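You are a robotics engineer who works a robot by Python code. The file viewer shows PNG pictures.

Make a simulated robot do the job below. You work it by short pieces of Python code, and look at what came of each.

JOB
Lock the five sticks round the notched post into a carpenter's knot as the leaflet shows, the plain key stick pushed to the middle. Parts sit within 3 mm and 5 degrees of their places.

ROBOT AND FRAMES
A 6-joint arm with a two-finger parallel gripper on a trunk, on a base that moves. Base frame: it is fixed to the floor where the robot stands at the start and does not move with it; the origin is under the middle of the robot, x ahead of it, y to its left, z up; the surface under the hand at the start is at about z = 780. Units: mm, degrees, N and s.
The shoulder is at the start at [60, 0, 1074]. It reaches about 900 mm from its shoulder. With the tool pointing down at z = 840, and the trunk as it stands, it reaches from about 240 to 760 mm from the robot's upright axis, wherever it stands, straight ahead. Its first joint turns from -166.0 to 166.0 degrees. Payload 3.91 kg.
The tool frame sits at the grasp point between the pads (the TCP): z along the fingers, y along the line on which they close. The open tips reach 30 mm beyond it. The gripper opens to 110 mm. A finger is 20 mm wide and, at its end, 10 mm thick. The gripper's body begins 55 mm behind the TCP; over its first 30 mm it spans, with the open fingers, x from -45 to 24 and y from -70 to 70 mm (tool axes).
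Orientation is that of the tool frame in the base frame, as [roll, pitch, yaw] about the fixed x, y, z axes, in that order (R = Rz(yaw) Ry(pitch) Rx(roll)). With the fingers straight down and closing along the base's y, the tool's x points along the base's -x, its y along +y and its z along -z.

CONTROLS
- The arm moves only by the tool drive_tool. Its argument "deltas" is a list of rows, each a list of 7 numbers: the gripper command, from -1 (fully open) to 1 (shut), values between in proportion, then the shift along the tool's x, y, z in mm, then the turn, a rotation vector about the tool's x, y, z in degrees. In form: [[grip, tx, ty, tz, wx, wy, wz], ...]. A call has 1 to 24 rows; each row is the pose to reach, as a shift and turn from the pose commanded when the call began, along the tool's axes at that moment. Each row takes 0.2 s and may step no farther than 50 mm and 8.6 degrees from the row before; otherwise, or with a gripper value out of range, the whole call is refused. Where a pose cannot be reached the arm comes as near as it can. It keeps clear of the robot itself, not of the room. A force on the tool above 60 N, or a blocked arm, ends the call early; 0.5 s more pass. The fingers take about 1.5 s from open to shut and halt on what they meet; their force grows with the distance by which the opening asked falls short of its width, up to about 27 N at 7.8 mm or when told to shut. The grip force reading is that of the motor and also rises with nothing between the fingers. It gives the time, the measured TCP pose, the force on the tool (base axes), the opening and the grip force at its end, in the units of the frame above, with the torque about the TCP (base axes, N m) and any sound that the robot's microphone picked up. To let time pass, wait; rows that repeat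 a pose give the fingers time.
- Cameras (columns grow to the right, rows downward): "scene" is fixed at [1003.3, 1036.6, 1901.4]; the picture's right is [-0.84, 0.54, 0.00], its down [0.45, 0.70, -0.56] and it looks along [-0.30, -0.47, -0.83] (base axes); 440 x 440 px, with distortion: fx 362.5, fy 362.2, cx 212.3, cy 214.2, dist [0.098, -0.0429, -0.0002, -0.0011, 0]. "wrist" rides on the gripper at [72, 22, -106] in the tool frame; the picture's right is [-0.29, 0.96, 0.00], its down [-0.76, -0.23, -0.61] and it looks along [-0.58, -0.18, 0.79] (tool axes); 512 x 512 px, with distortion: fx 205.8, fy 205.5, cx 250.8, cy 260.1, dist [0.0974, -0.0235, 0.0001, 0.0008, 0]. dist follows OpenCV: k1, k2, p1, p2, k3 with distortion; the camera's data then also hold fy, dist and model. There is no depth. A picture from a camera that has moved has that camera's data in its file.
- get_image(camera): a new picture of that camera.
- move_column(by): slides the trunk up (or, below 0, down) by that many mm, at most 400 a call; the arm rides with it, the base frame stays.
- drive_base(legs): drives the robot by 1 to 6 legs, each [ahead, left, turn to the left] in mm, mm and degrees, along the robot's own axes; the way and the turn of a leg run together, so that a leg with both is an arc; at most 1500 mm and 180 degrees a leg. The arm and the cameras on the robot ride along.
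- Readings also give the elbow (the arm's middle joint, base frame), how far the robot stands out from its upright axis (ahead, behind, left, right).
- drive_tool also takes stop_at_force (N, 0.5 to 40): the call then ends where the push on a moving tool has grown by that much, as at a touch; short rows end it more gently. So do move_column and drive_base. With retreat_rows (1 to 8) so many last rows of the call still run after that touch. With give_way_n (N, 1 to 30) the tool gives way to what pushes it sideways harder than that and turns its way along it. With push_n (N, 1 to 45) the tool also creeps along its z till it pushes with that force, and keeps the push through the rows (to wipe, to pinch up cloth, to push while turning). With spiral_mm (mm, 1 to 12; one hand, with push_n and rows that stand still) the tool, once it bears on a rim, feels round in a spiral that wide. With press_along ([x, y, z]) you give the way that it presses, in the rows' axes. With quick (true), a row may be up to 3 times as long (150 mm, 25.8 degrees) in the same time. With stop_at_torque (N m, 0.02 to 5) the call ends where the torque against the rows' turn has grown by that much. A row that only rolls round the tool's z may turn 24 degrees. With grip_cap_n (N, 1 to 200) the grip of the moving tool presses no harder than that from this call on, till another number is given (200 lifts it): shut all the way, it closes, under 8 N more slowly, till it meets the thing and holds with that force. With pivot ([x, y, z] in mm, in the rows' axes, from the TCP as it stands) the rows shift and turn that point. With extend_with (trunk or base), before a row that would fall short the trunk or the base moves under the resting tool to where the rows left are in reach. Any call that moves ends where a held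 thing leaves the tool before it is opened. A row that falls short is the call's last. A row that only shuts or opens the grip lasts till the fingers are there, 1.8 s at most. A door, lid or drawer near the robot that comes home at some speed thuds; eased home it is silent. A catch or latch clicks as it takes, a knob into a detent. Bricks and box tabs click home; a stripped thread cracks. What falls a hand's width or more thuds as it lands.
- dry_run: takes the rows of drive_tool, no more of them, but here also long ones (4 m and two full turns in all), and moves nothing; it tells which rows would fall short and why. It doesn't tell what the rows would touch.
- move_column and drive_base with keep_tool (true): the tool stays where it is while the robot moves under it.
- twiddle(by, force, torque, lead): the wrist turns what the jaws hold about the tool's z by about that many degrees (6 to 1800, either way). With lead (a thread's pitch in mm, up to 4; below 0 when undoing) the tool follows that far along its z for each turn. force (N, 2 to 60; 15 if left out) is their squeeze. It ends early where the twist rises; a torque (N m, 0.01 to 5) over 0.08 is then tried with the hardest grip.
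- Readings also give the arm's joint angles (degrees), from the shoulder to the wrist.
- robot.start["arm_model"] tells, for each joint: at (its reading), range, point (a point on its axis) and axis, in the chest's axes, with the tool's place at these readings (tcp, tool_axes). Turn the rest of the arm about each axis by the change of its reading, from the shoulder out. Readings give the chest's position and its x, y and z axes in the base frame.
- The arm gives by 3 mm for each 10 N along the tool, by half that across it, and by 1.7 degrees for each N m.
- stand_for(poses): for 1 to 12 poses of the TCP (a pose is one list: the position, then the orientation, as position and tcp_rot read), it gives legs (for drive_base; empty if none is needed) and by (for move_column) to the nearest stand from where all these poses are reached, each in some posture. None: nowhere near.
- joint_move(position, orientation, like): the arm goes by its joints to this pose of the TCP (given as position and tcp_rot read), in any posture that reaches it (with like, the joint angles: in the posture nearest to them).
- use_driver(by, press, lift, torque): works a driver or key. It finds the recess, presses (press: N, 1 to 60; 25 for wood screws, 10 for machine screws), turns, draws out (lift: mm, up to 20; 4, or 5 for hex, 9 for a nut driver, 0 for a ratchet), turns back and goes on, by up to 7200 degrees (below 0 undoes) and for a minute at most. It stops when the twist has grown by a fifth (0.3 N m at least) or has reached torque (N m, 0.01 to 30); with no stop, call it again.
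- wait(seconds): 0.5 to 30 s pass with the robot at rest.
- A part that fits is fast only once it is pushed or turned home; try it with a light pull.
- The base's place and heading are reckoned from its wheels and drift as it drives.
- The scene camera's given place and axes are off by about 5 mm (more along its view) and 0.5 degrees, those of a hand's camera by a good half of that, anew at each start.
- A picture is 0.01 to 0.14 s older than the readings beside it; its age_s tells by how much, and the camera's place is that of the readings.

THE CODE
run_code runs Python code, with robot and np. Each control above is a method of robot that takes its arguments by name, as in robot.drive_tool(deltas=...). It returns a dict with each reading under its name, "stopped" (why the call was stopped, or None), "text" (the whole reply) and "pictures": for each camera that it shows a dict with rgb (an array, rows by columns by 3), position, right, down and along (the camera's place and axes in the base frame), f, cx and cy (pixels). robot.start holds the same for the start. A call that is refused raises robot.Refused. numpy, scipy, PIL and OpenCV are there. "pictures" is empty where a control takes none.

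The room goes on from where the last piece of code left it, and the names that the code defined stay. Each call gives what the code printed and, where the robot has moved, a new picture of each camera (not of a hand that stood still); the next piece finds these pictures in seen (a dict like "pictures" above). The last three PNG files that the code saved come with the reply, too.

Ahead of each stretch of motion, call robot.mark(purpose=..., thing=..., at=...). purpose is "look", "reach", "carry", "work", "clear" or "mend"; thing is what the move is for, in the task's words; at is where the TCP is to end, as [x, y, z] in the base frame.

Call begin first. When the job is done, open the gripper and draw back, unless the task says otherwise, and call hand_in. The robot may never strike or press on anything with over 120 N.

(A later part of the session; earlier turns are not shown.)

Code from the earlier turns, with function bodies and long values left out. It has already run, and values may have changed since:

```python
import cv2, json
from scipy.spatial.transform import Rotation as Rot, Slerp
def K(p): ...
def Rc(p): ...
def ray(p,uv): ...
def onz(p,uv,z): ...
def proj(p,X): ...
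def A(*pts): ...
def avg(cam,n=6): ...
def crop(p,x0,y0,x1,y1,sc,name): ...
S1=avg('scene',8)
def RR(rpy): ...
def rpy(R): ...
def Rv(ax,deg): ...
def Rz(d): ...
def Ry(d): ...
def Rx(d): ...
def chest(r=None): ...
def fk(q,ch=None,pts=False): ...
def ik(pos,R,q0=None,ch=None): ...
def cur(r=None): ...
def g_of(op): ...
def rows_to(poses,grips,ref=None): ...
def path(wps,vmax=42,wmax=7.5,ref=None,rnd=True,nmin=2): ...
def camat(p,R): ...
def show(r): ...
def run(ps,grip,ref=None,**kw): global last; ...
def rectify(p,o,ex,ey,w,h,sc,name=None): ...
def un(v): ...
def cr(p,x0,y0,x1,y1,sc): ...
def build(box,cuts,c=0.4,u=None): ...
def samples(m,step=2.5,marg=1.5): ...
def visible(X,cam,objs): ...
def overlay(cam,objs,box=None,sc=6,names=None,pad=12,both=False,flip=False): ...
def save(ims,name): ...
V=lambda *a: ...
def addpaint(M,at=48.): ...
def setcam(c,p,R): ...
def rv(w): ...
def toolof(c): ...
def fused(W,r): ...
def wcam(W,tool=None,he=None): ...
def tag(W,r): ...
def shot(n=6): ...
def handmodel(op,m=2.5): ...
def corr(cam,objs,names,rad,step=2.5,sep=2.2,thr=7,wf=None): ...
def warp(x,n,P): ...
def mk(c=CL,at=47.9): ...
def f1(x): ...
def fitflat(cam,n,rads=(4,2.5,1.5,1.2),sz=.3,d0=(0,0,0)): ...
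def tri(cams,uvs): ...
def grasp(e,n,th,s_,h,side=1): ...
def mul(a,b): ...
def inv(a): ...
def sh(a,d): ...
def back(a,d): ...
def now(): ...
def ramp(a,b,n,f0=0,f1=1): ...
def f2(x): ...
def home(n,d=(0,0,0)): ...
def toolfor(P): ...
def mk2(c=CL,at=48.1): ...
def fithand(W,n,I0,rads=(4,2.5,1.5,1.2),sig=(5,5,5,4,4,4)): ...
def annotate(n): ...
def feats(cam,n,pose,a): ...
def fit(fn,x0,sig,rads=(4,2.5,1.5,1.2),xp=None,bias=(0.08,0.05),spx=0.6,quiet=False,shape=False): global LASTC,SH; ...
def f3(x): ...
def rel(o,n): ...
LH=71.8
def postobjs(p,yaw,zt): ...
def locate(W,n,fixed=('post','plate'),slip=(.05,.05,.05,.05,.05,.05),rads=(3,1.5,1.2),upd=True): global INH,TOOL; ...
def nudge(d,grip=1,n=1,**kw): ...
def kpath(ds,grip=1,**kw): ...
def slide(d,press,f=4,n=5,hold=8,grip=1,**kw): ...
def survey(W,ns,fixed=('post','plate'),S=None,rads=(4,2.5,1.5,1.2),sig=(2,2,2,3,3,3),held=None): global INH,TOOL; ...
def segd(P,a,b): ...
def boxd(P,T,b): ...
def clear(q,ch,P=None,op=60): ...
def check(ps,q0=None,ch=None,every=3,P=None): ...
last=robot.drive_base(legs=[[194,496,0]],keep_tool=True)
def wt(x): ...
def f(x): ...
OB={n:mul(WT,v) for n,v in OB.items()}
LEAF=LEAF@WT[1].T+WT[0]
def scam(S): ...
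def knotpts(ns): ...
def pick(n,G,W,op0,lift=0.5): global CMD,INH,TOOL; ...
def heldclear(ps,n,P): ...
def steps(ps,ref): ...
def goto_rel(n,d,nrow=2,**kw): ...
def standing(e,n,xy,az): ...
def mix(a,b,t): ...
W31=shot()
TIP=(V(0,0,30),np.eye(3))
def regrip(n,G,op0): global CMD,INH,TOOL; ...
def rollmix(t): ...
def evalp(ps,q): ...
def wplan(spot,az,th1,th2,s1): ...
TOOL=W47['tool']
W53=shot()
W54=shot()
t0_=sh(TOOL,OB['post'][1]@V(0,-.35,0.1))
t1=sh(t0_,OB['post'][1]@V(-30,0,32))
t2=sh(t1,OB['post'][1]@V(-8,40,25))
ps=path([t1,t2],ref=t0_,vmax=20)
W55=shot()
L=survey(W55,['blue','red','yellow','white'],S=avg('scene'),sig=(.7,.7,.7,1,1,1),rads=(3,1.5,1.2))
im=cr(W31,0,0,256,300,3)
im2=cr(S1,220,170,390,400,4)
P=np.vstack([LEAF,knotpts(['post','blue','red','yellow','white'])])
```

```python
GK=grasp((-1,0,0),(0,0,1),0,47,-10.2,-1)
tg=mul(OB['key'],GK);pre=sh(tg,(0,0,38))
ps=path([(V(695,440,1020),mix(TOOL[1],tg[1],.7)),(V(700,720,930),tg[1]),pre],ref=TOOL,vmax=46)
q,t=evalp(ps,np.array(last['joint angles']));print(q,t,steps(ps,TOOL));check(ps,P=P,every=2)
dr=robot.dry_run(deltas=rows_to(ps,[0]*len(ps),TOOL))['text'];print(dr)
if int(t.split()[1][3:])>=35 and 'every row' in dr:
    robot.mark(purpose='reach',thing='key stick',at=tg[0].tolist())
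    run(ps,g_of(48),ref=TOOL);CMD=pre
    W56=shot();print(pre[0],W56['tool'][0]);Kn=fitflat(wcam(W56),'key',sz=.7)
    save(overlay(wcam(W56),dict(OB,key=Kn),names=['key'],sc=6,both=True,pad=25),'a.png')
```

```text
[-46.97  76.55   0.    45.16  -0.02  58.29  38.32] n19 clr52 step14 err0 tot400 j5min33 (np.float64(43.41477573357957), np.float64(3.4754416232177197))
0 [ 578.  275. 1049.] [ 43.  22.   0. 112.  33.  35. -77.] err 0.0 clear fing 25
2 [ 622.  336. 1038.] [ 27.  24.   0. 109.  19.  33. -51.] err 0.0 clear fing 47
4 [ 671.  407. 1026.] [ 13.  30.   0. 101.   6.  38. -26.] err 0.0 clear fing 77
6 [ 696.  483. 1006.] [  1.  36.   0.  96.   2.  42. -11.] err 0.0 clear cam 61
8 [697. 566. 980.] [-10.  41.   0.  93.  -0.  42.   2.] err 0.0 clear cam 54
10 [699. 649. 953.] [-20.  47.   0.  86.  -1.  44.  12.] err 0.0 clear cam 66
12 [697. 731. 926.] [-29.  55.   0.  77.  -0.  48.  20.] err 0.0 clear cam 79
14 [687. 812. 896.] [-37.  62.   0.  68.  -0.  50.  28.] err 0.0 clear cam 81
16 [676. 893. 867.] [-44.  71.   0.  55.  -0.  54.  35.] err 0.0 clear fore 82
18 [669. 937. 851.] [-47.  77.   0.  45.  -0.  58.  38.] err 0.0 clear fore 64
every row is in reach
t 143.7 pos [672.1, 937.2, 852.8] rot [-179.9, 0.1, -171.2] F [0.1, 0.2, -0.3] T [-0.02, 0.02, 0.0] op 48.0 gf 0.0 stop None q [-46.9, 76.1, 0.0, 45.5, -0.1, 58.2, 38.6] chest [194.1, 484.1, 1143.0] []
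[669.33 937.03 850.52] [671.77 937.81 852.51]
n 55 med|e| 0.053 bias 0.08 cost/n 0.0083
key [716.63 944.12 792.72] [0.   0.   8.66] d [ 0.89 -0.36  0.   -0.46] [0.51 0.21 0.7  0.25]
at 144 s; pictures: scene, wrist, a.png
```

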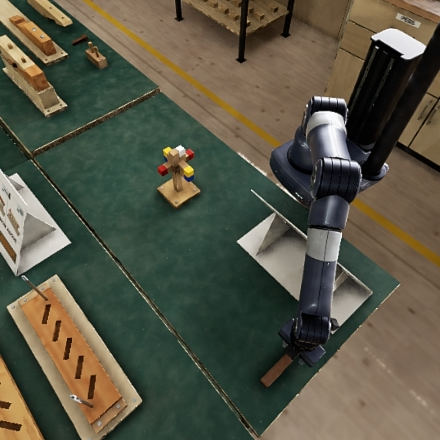

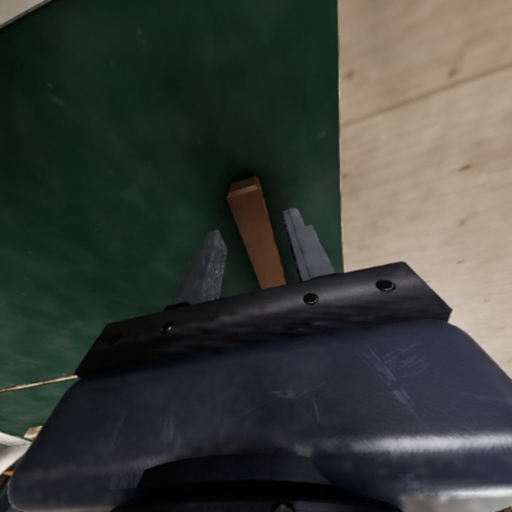

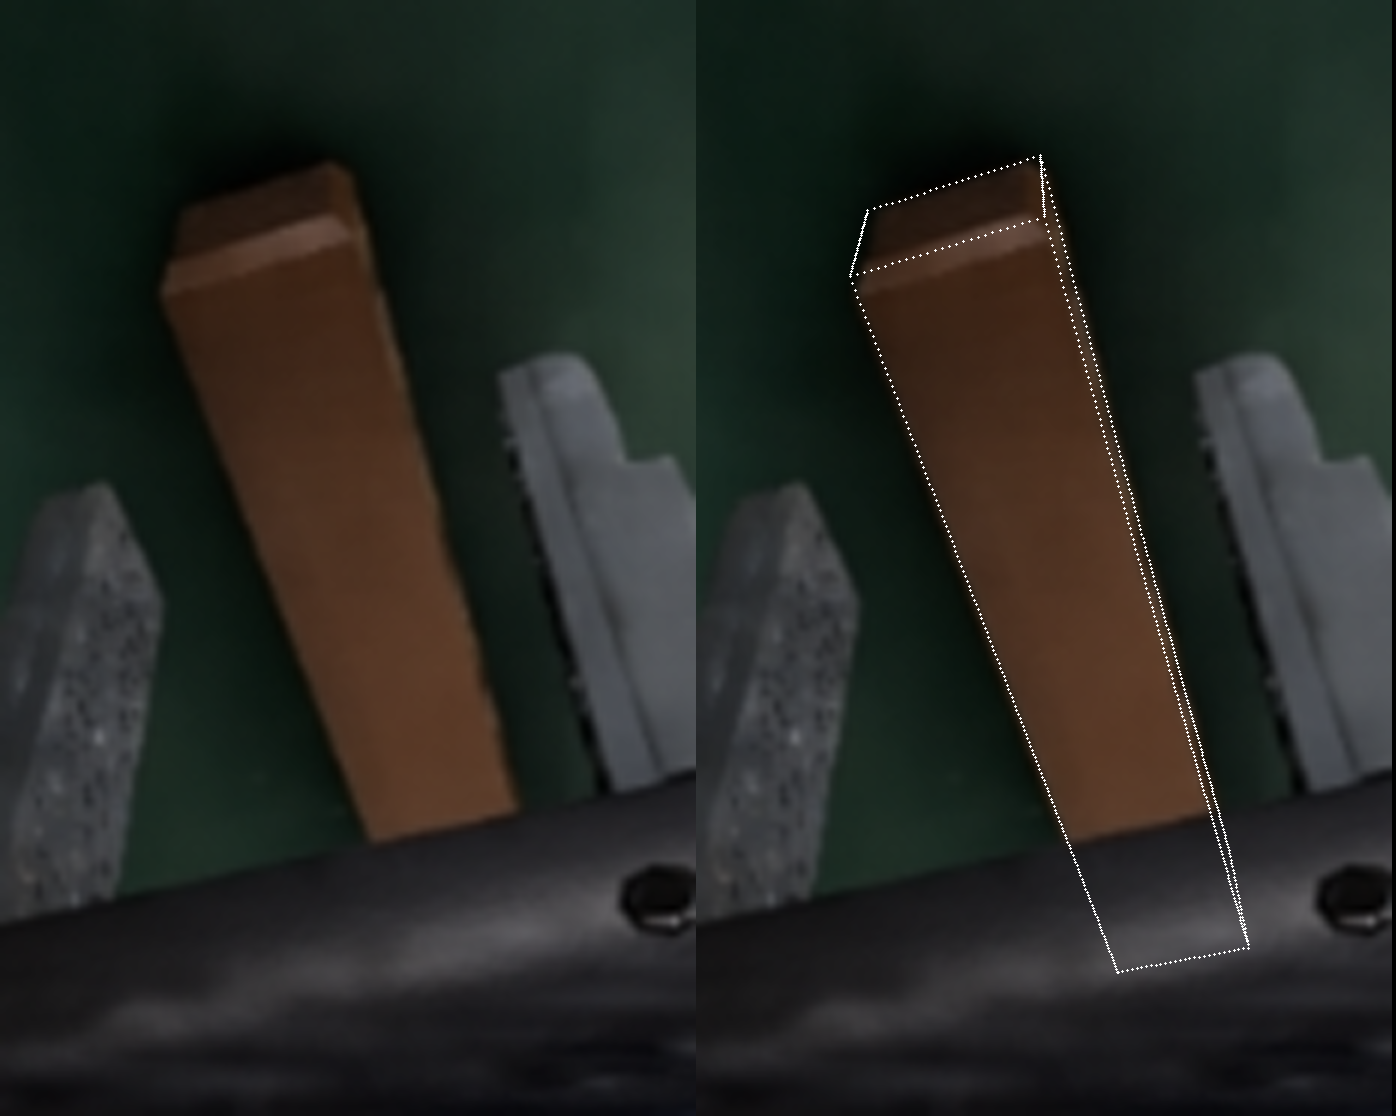

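```python
OB['key']=Kn
W57=pick('key',GK,W56,48,lift=0)
Ik=mul(inv(TOOL),OB['key']);dk=mul(GK,Ik);wk=np.degrees(Rot.from_matrix(dk[1]).as_rotvec());print('kinematic',dk[0],wk)
INH=fithand(W57,'key',mul(inv(GK),(V(dk[0][0],.25,dk[0][2]),Ry(wk[1]))),rads=(2,1.2),sig=(.7,.1,.5,.05,.08,.1));IK0=INH
t1=toolfor(home('key',(-115,16,-.8)))
ps=path([sh(CMD,(3,-15,40)),(V(700,700,915),CMD[1]),(V(690,440,950),t1[1]),toolfor(home('key',(-95,140,0))),toolfor(home('key',(-130,90,0))),t1],ref=CMD,vmax=46)
check(ps,every=2,P=P);heldclear(ps,'key',P);print(len(ps),steps(ps,CMD));print(robot.dry_run(deltas=rows_to(ps[:24],[1]*24,CMD))['text'])
```

```text
t 145.5 pos [670.4, 935.1, 811.2] rot [180.0, 0.2, -171.2] F [0.4, -0.5, -1.1] T [0.02, -0.02, 0.01] op 24.6 gf 27.0 stop None q [-46.8, 80.5, 0.0, 44.2, 0.0, 55.1, 38.5] chest [194.2, 484.2, 1143.0] []
[670.2  936.79 812.52] [670.26 935.44 811.53]
n 43 med|e| 0.135 bias 0.08 cost/n 0.0598
key in hand d [-1.4   0.71  2.93 -3.31  3.08 -0.52] sd [0.64 0.97 2.87 0.7  2.64 0.78]
world rot change [-3.65  2.44 -0.39]
n 38 med|e| 0.248 bias 0.07 cost/n 0.0542
key in hand d [-0.14  0.82  2.81  0.    0.01  0.02] sd [0.67 0.4  1.45 0.15 0.15 0.15]
kinematic [0.11 1.46 0.9 ] [-0.07  0.12 -0.13]
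n 33 med|e| 0.280 bias 0.08 cost/n 0.0379
key in hand d [ 0.16  0.03 -0.22 -0.   -0.   -0.02] sd [0.4  0.09 0.43 0.05 0.08 0.1 ]
0 [671. 931. 827.] [-47.  78.   0.  46.   0.  56.  38.] err 0.0 clear fore 52
2 [679. 873. 866.] [-42.  69.   0.  59.   0.  52.  34.] err 0.0 clear fore 86
4 [689. 788. 890.] [-34.  61.   0.  72.   0.  47.  26.] err 0.0 clear cam 81
6 [698. 702. 913.] [-26.  55.   0.  81.   0.  45.  17.] err 0.0 clear cam 76
8 [697. 614. 927.] [-16.  50.   0.  88.   0.  42.   8.] err 0.0 clear cam 62
10 [693. 525. 939.] [-5. 46.  0. 93.  0. 41. -3.] err 0.0 clear cam 46
12 [677. 446. 948.] [  6.  43.   0.  96.   0.  40. -14.] err 0.0 clear cam 61
14 [603. 409. 949.] [ 13.  37.   0. 109.   0.  33. -21.] err 0.0 clear body 58
16 [519. 378. 949.] [ 22.  31.   0. 123.   0.  26. -31.] err 0.0 clear body 64
18 [460. 324. 949.] [ 38.  30.   0. 127.   0.  23. -47.] err 0.0 clear body 88
20 [468. 252. 948.] [ 48.  34.   0. 117.   0.  29. -56.] err 0.0 clear body 79
21 [474. 237. 948.] [ 49.  35.   0. 114.   0.  30. -57.] err 0.0 clear body 77
held clear [114, 118, 126, 143, 170, 167, 145, 131, 124, 128, 144, 159, 125, 103, 95, 86, 77, 61, 44, 37, 27, 16]
over table [15, 36, 54, 66, 78, 90, 101, 109, 115, 121, 127, 133, 137, 138, 138, 137, 137, 137, 137, 137, 136, 136]
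22 (np.float64(44.67251224545884), np.float64(0.02245743356295357))
every row is in reach
at 146 s; pictures: scene, wrist
```

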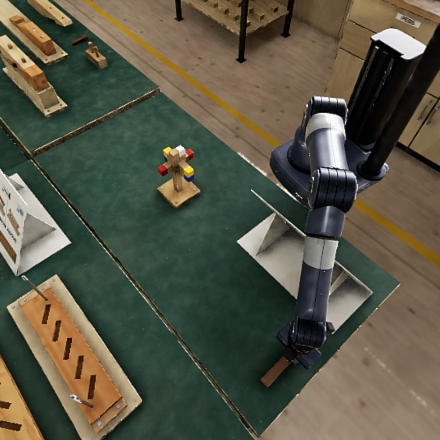

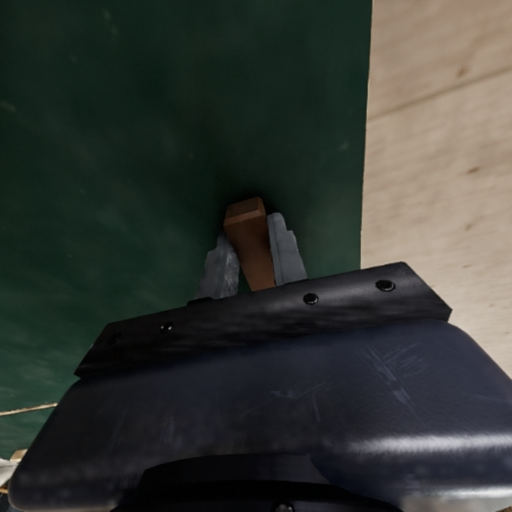

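```python
robot.mark(purpose='carry',thing='key stick',at=toolfor(home('key',(-42,0,0)))[0].tolist())
t1=toolfor(home('key',(-114,9,-.8)))
ps=path([sh(CMD,(3,-15,40)),(V(700,700,915),CMD[1]),(V(690,440,950),t1[1]),toolfor(home('key',(-95,135,0))),toolfor(home('key',(-124,85,0))),t1],ref=CMD,vmax=43);heldclear(ps,'key',P);print(len(ps))
run(ps,1,ref=CMD);CMD=t1
W58=shot();S5=avg('scene')
def locate0(W,fixed=('post','plate','red')):
    global TOOL
    p,R=W['tool']
    def f(x):
        T=(p+x[:3],rv(x[3:6])@R);return [(wcam(W,T),dict(OB,key=mul(T,INH)),list(fixed))]
    x,sd=fit(f,np.zeros(6),[.6]*3+[.06]*3,rads=(3,1.5,1.2),bias=(.02,.05));print('tool d',x,sd)
    TOOL=f(x)[0][0]['tool'];OB['key']=mul(TOOL,INH);print('key',*rel(OB,'key'));return f(x)[0][0]
OB['key']=mul(W58['tool'],INH);print(rel(OB,'key'))
a_=cr(W57,205,185,315,300,5);b_=cr(W58,205,185,315,300,5)
save([a_,b_,overlay(scam(S5),OB,names=['key','red'],sc=10)],'a.png')
```

```text
held clear [114, 118, 125, 140, 164, 173, 151, 135, 127, 124, 135, 156, 145, 114, 99, 90, 81, 72, 54, 37, 33, 21, 9]
over table [14, 35, 53, 64, 76, 87, 98, 106, 112, 118, 124, 129, 135, 138, 138, 138, 137, 137, 137, 137, 137, 136, 136]
23
t 151.3 pos [478.2, 230.5, 944.9] rot [179.9, 0.1, -171.2] F [0.8, -0.5, 0.2] T [0.0, 0.01, 0.01] op 24.6 gf 26.9 stop None q [48.9, 36.4, 0.0, 112.6, 0.3, 31.0, -57.5] chest [193.7, 483.0, 1143.4] []
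(array([-111.48,    8.64,   -3.  ]), array([0.14, 0.05, 0.24]))
at 151 s; pictures: scene, wrist
```

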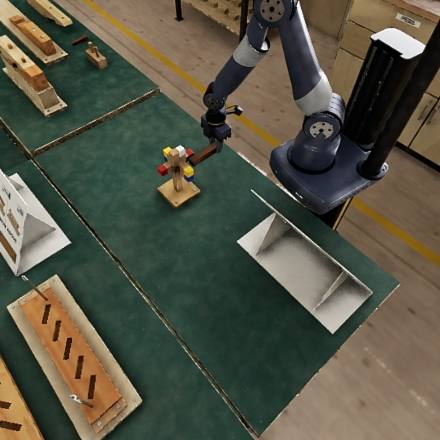

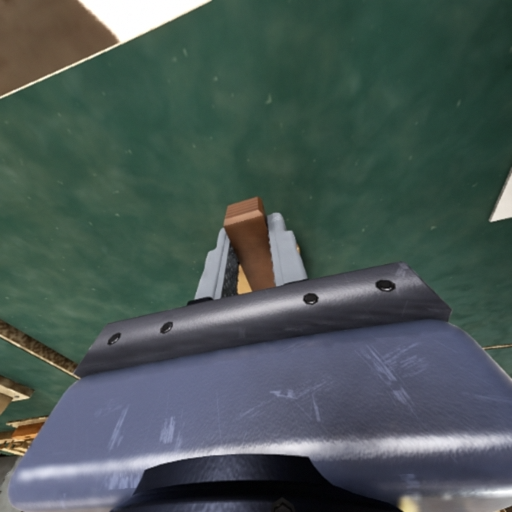

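```python
def scenekey(S,sig=(1.5,1.5,1,.1,.3,.3)):
    O0=dict(OB);c0=scam(S)
    def f(x):
        o=dict(O0,key=mul(O0['key'],(x[3:6],rv(x[6:9]))));return [(setcam(c0,c0['position']+x[:3],Rc(c0)),o,list(o))]
    x,sd=fit(f,np.zeros(9),[1.5]*3+list(sig),rads=(1.5,1.2));c,o,_=f(x)[0];print('scene: cam',x[:3],'key',*rel(o,'key'),sd[3:]);return c,o
TOOL=sh(W58['tool'],(.4,-.5,0));OB['key']=mul(TOOL,INH)
c,o=scenekey(S5)
save([cr(W57,205,185,315,300,4),cr(W58,205,185,315,300,4),overlay(c,o,names=['key','red'],sc=10)],'a.png')
```

```text
n 710 med|e| 0.155 bias 0.05 cost/n 0.0123
scene: cam [-0.34 -0.14  0.2 ] key [-111.24    7.97   -2.92] [0.14 0.05 0.23] [1.38 0.85 0.91 0.1  0.29 0.29]
at 151 s; pictures: a.png
```

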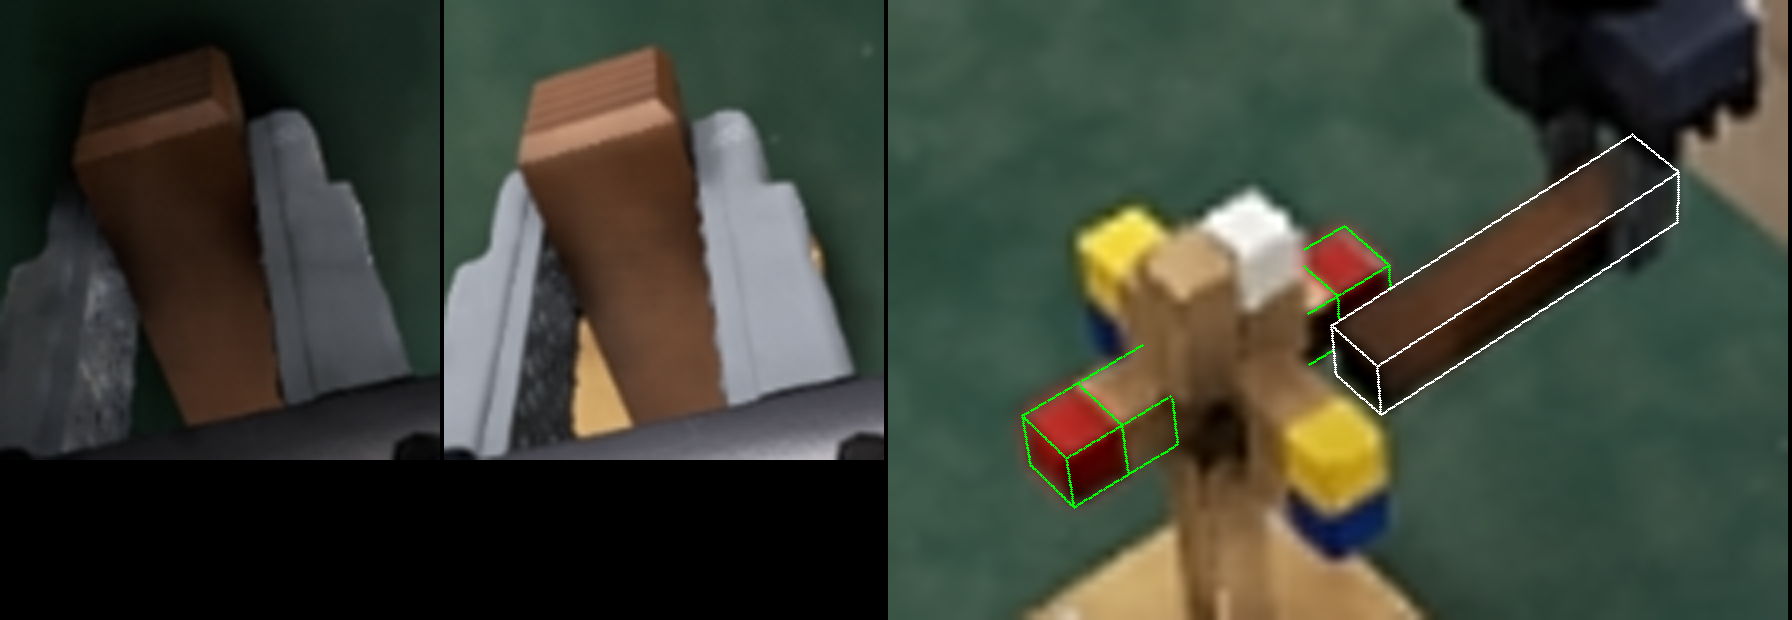

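```python
robot.mark(purpose='work',thing='key stick',at=toolfor(home('key',(-42,0,0)))[0].tolist())
t1=toolfor(home('key',(-102,.4,-.6)))
run(path([t1],ref=TOOL,vmax=8),1,ref=TOOL,stop_at_force=6)
W59=shot();TOOL=sh(W59['tool'],(.4,-.5,0));OB['key']=mul(TOOL,INH);print(rel(OB,'key'))
c,o=scenekey(avg('scene'))
```

```text
t 152.4 pos [487.7, 223.0, 947.7] rot [179.9, 0.0, -171.6] F [0.3, -0.6, -0.8] T [0.01, 0.05, 0.01] op 24.6 gf 27.3 stop None q [48.4, 37.0, 0.0, 110.4, 0.2, 32.6, -56.4] chest [193.8, 482.9, 1143.4] []
(array([-102.61,   -0.61,   -1.23]), array([ 0.15,  0.12, -0.27]))
n 737 med|e| 0.156 bias 0.05 cost/n 0.0122
scene: cam [-0.38 -0.1   0.21] key [-102.52   -0.46   -1.29] [ 0.15  0.13 -0.25] [1.47 0.85 0.91 0.1  0.29 0.29]
at 152 s; pictures: scene, wrist
```

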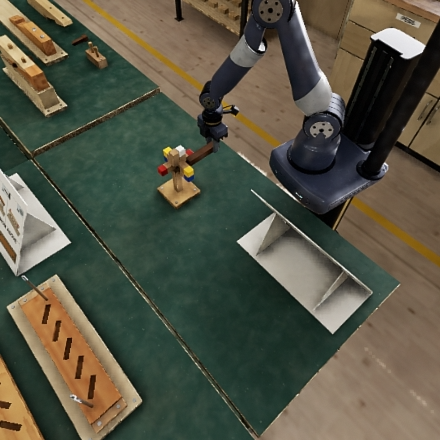

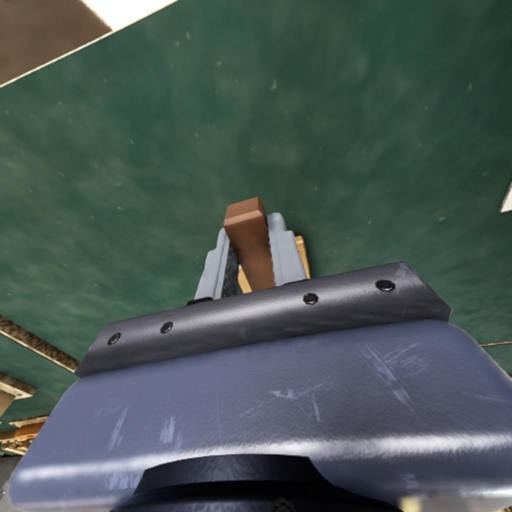

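```python
kpath([(d,.7,.6) for d in(2,4,6,8,11,14,17,19,21,24,27,30,32,34,37)],stop_at_force=7)
W60=shot();TOOL=sh(W60['tool'],(.4,-.5,0));OB['key']=mul(TOOL,INH);print(rel(OB,'key'))
c=locate0(W60)
```

```text
t 155.8 pos [524.0, 229.4, 948.9] rot [180.0, 0.2, -171.8] F [-0.8, -1.1, 0.9] T [-0.04, -0.08, -0.03] op 24.6 gf 26.9 stop None q [43.6, 38.7, 0.0, 106.4, 0.4, 34.8, -51.7] chest [193.8, 483.0, 1143.4] []
(array([-65.38,  -0.49,  -0.1 ]), array([ 0.07, -0.1 , -0.39]))
n 40 med|e| 0.221 bias 0.02 cost/n 0.0161
tool d [-0.08  0.09 -0.04  0.    0.    0.  ] [0.59 0.4  0.59 0.06 0.06 0.06]
key [-65.77   0.17  -0.14] [ 0.07 -0.1  -0.38]
at 156 s; pictures: scene, wrist
```

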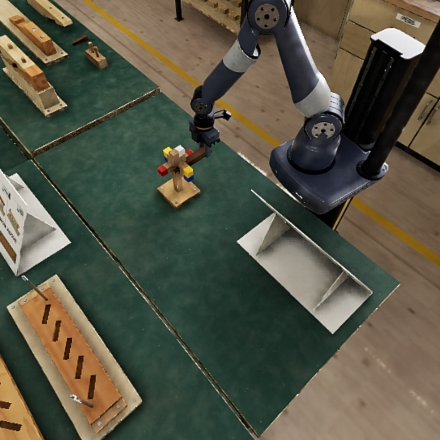

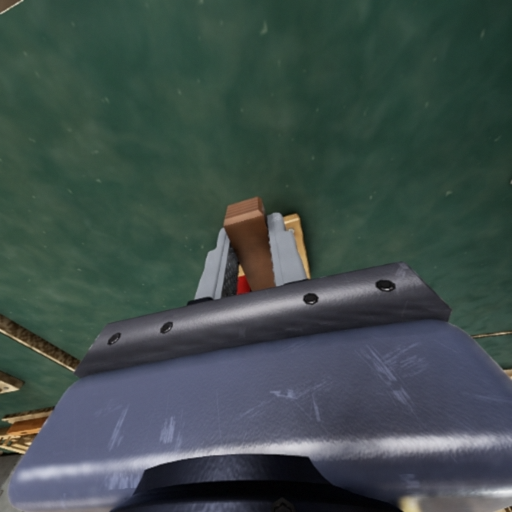

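```python
r=kpath([(d,0,0) for d in(4,9,14,19,23,24.5)],stop_at_force=8)
W61=shot();c=locate0(W61)
if not r['stopped']:
    K_=OB['post'][1];e=sh(TOOL,K_@V(-40,.5,5))
    robot.mark(purpose='reach',thing='key stick',at=e[0].tolist())
    ps=path([e],ref=TOOL,vmax=16)
    run([TOOL]+ps+[e],[g_of(38)]*(len(ps)+1)+[1],ref=TOOL)
    W62=shot();TOOL=W62['tool'];print('tip in knot frame',mul(inv(OB['post']),mul(TOOL,TIP))[0])
    c,o=scenekey(avg('scene'),sig=(2,1,1,.3,.7,.5))
    save([overlay(wcam(W62),OB,box=np.array([190,180,340,310]),sc=6),overlay(c,o,names=['key','red'],sc=10)],'a.png')
```

```text
t 157.5 pos [548.5, 234.2, 947.7] rot [180.0, 0.3, -171.8] F [-2.3, -0.1, 1.2] T [-0.06, -0.09, -0.05] op 24.6 gf 27.2 stop None q [40.7, 40.0, 0.0, 103.6, 0.4, 36.2, -48.7] chest [193.7, 483.0, 1143.4] []
n 73 med|e| 0.480 bias 0.02 cost/n 0.0181
tool d [-0.13 -0.28 -0.08 -0.01  0.   -0.  ] [0.57 0.38 0.59 0.06 0.06 0.06]
key [-40.99   1.21  -0.72] [ 0.06 -0.18 -0.42]
t 160.1 pos [509.8, 227.0, 952.5] rot [180.0, 0.3, -171.8] F [0.2, -0.5, 0.2] T [0.0, 0.01, 0.06] op 0.0 gf 21.5 stop None q [45.6, 37.1, 0.0, 108.3, 0.5, 34.4, -53.7] chest [193.7, 483.0, 1143.4] []
tip in knot frame [-128.01   13.6    -6.72]
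n 713 med|e| 0.160 bias 0.05 cost/n 0.0131
scene: cam [-0.4  -0.27  0.33] key [-41.1    1.01  -0.53] [ 0.07 -0.31 -0.51] [1.43 0.74 0.85 0.3  0.63 0.46]
at 160 s; pictures: scene, wrist, a.png
```

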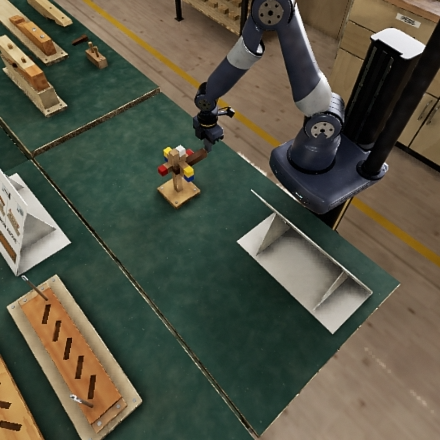

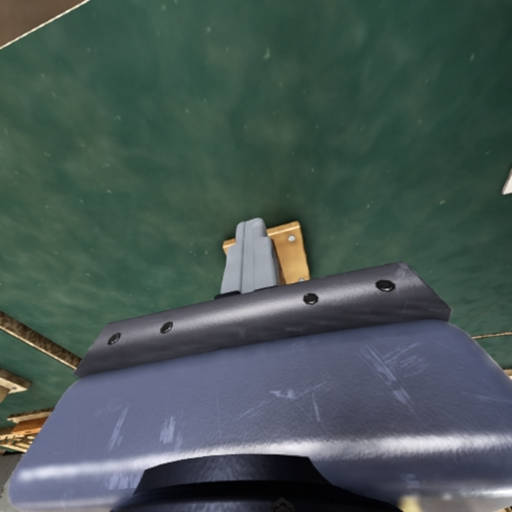

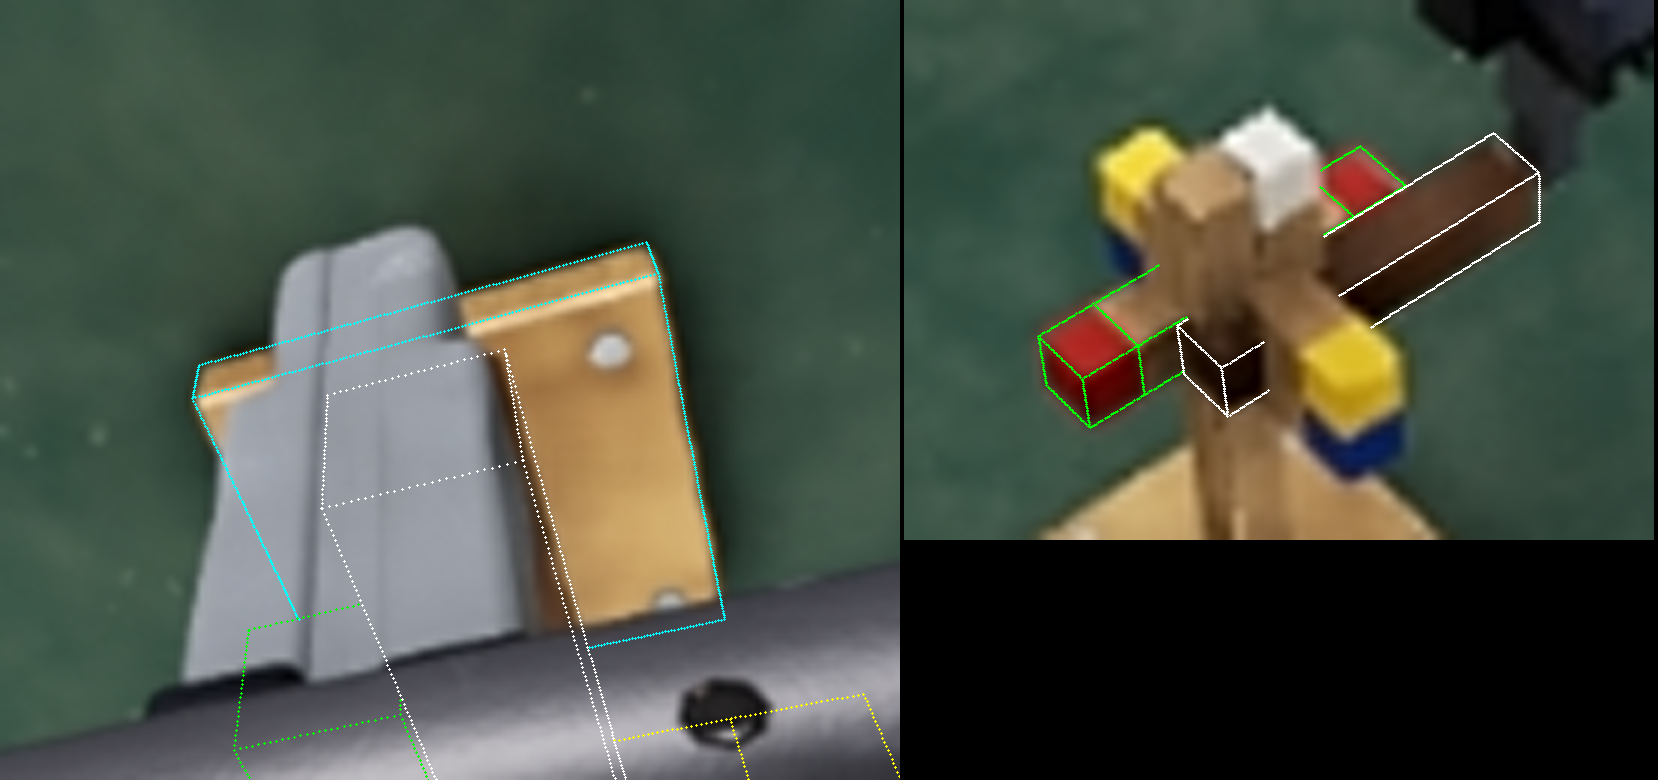

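```python
robot.mark(purpose='work',thing='key stick',at=(TOOL[0]+K_@V(45.5,0,0)).tolist())
r=kpath([(d,0,0) for d in(4,7,12,17,22,27,32,37,41,44,45.5)],stop_at_force=12)
W63=shot();TOOL=W63['tool'];print('tip in knot frame',mul(inv(OB['post']),mul(TOOL,TIP))[0])
OB['key']=home('key',(mul(inv(OB['post']),mul(TOOL,TIP))[0][0]+10+LH,.3,-.5))
c,o=scenekey(avg('scene'),sig=(2,1,1,.3,.7,.5))
save([overlay(c,o,names=['key','red'],sc=12,both=True)],'a.png')
```

```text
t 162.6 pos [553.8, 234.8, 952.5] rot [180.0, 0.3, -171.8] F [-1.1, 0.0, -0.2] T [0.01, 0.02, 0.0] op 0.0 gf 21.6 stop None q [40.2, 39.6, 0.0, 102.9, 0.4, 37.4, -48.2] chest [193.8, 483.0, 1143.4] []
tip in knot frame [-83.21  14.26  -6.41]
n 649 med|e| 0.217 bias 0.05 cost/n 0.0190
scene: cam [-0.66  0.09  0.15] key [-1.61  0.21 -0.38] [ 0.02 -0.41 -0.29] [1.68 0.75 0.87 0.3  0.62 0.45]
at 163 s; pictures: scene, wrist, a.png
```

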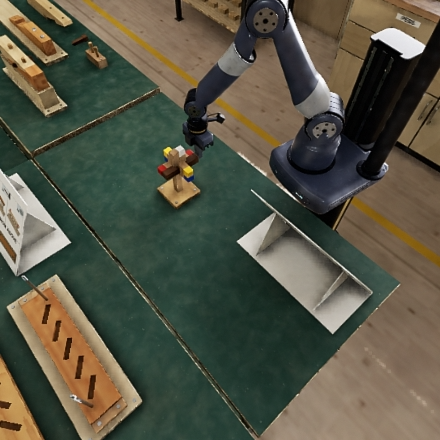

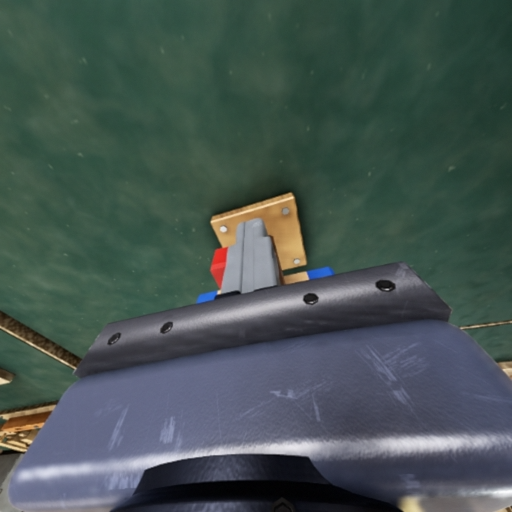

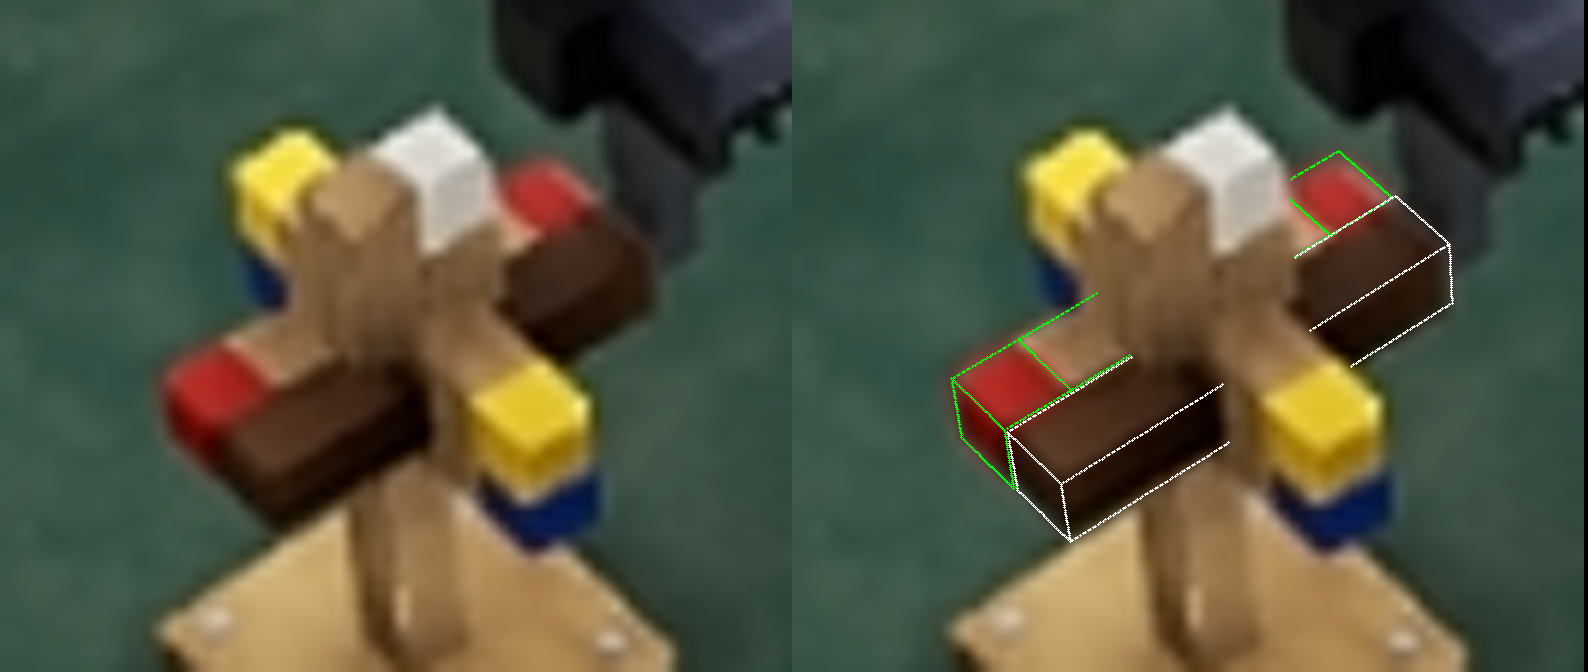

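```python
e=sh(TOOL,K_@V(1.2,0,0));run([e],1,ref=TOOL)
t1=sh(e,K_@V(-16,0,12));t2=(e[0]+K_@V(-12,0,115),Rv(K_[:,1],-18)@e[1])
robot.mark(purpose='clear',thing='key stick',at=t2[0].tolist())
ps=path([t1,t2],ref=e,vmax=20)
run(ps,ramp(0,110,len(ps),.25,.8),ref=e)
W64=shot(8);S6=avg('scene',8);OB['key']=home('key',(0,.3,-.5))
L=survey(W64,['blue','red','yellow','white','key'],S=S6,sig=(2,1,1,1.5,1.5,1.5),rads=(3,1.5,1.2))
save([overlay(L[0][0],OB,names=['blue','red','yellow','white','key'],sc=7,flip=True,both=True)],'a.png')
save([cr(S1,130,120,410,420,3),cr(S6,130,120,410,420,3)],'b.png')
```

```text
t 163.4 pos [555.8, 235.3, 954.0] rot [180.0, 0.3, -171.8] F [-0.5, 0.4, -0.4] T [-0.07, 0.03, 0.0] op 0.0 gf 21.3 stop None q [40.0, 39.6, 0.0, 102.7, 0.5, 37.5, -48.1] chest [193.9, 483.0, 1143.4] []
t 165.4 pos [544.9, 233.5, 1068.6] rot [179.5, 18.1, -171.8] F [-1.2, -0.6, 0.0] T [-0.03, 0.02, 0.02] op 110.2 gf 0.0 stop None q [49.2, 20.7, 0.0, 107.5, 22.3, 44.2, -72.2] chest [193.6, 483.2, 1143.4] []
n 1173 med|e| 0.157 bias 0.01 cost/n 0.0181
tool d [-0.27 -0.59 -0.32 -0.01  0.03 -0.01]
blue from home [-0.36  0.39 -0.41] [ 0.54  0.62 -0.4 ] sd [0.56 0.35 0.66 0.73 0.79 0.56]
red from home [-0.54  0.7  -0.14] [ 0.64 -1.91 -0.39] sd [0.69 0.52 0.7  1.13 0.81 0.5 ]
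yellow from home [-0.39  0.52 -0.71] [ 0.34 -1.7  -0.96] sd [0.48 0.3  0.45 0.4  0.77 0.38]
white from home [-0.11  0.12 -1.22] [ 0.03 -0.73 -0.49] sd [0.83 0.53 0.68 0.57 0.76 1.14]
key from home [ 0.1  -0.06 -0.33] [ 0.49 -1.15 -0.67] sd [0.71 0.42 0.72 1.05 0.67 0.35]
at 165 s; pictures: scene, wrist, a.png, b.png
```

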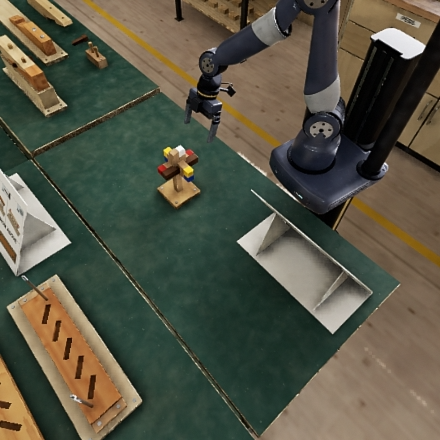

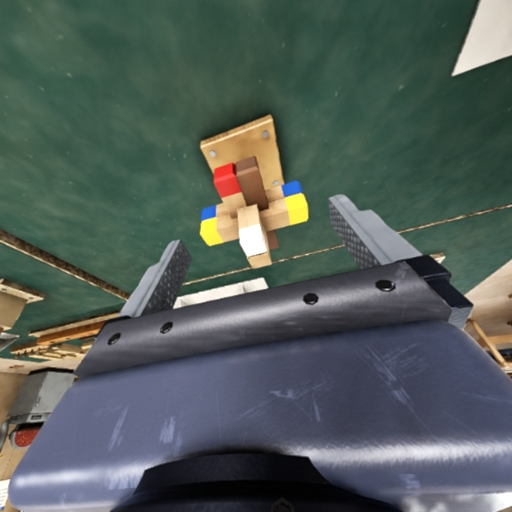

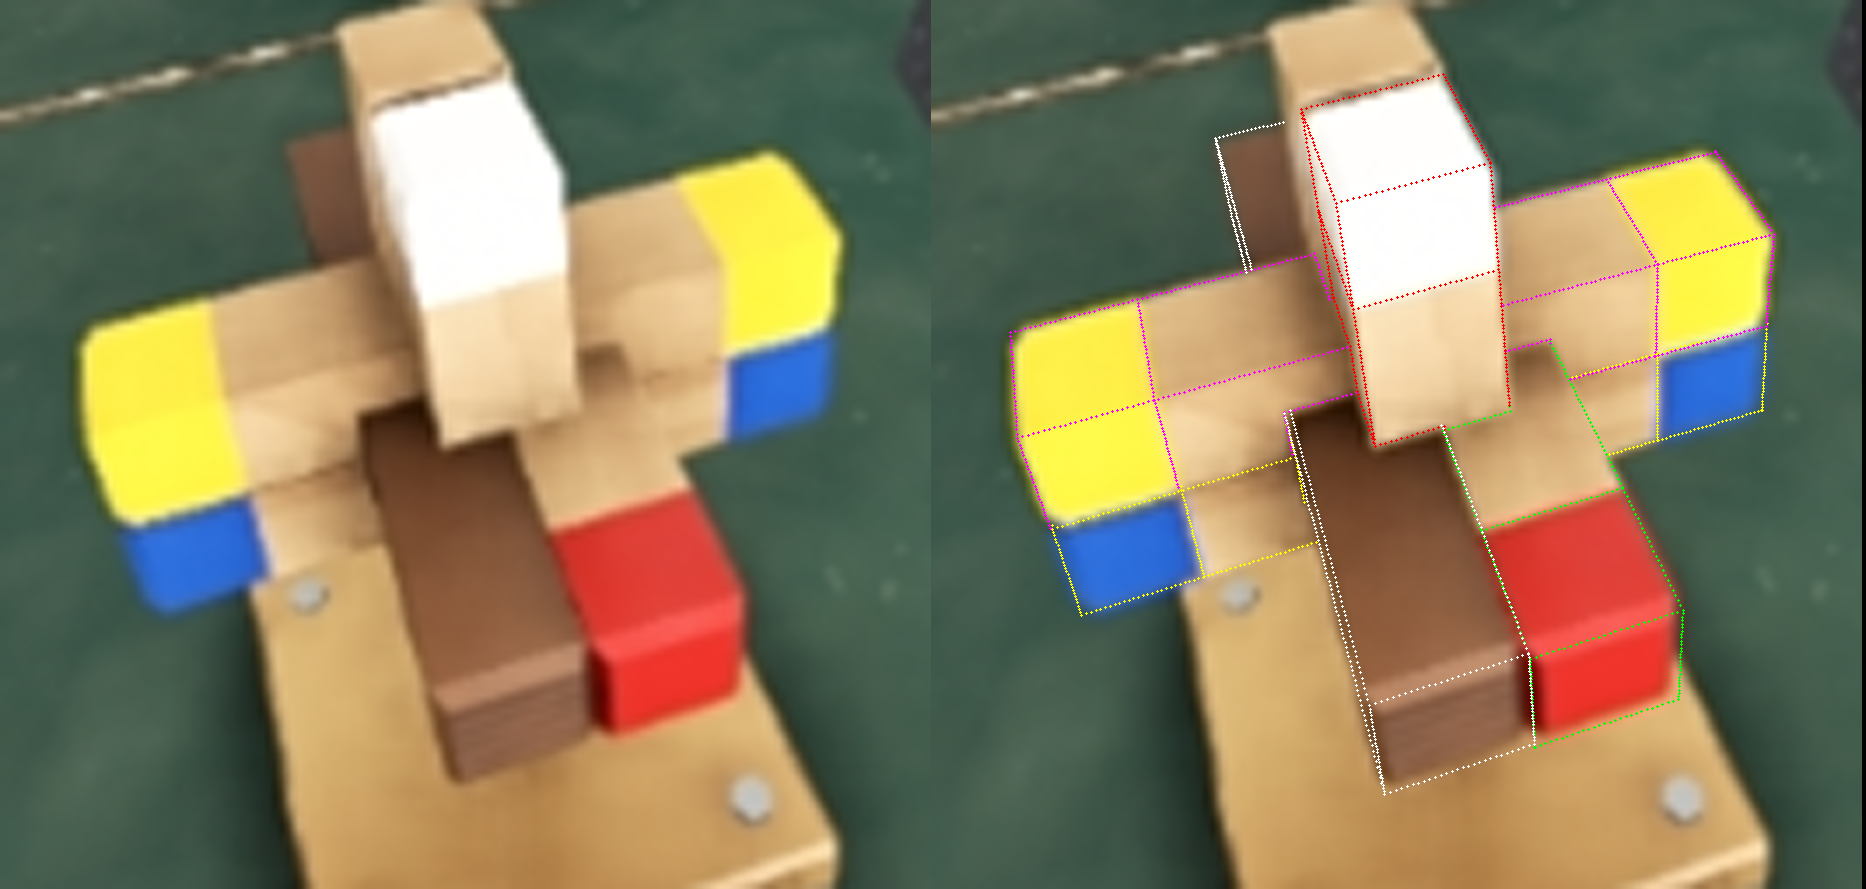

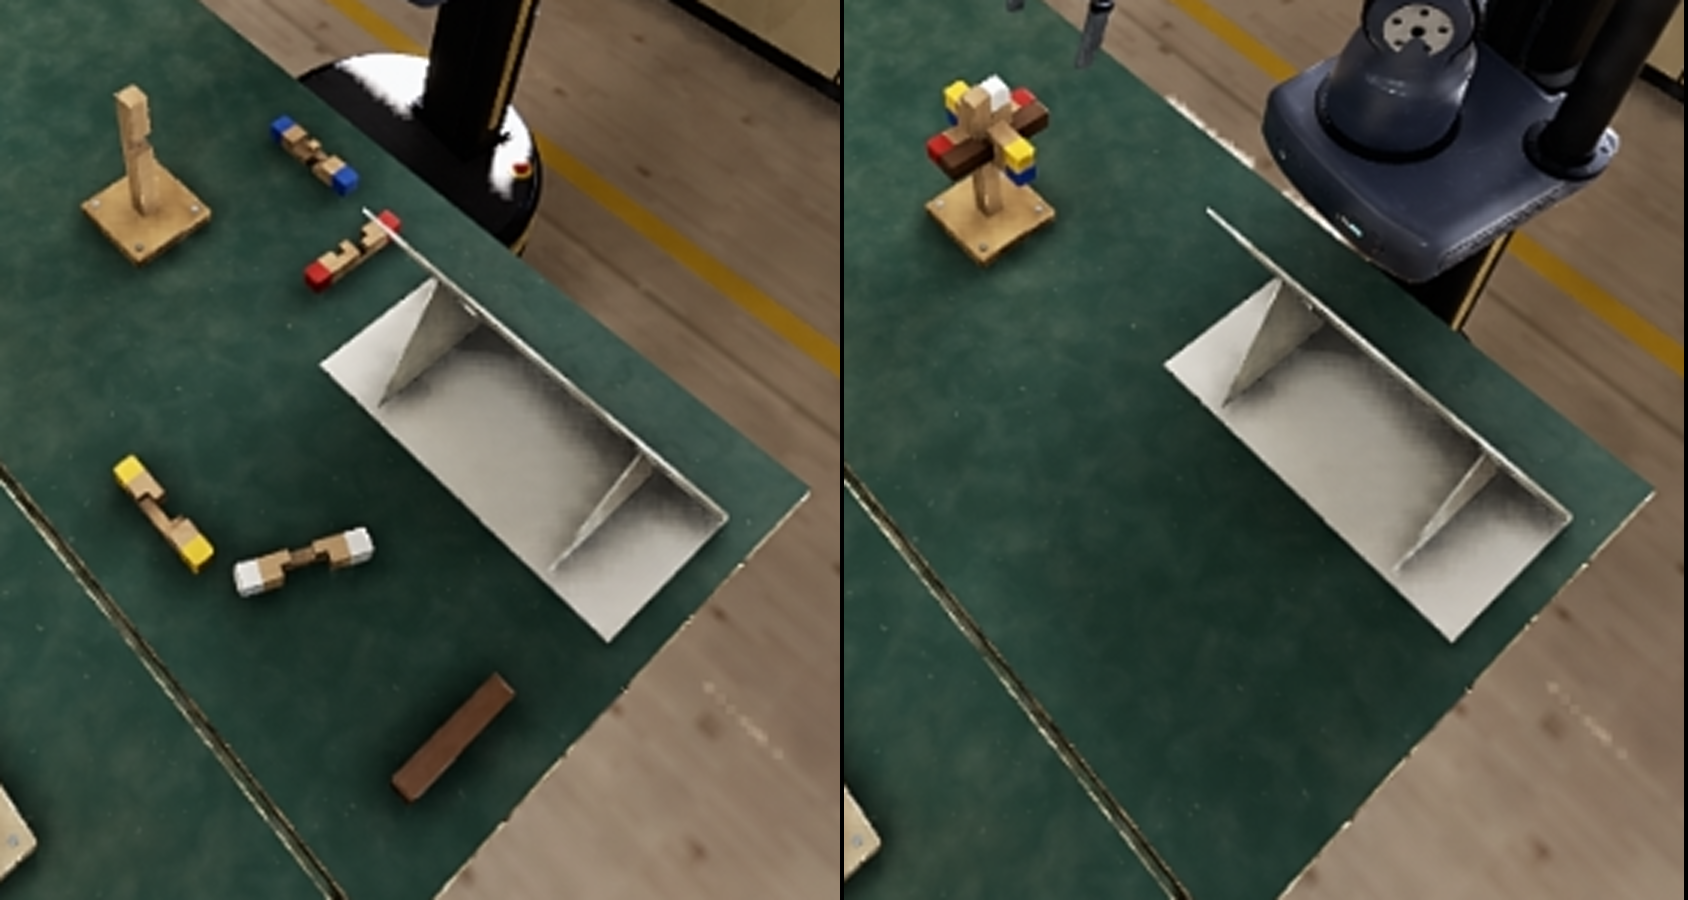

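Request:
hand_in()

```text
Handed in.
```

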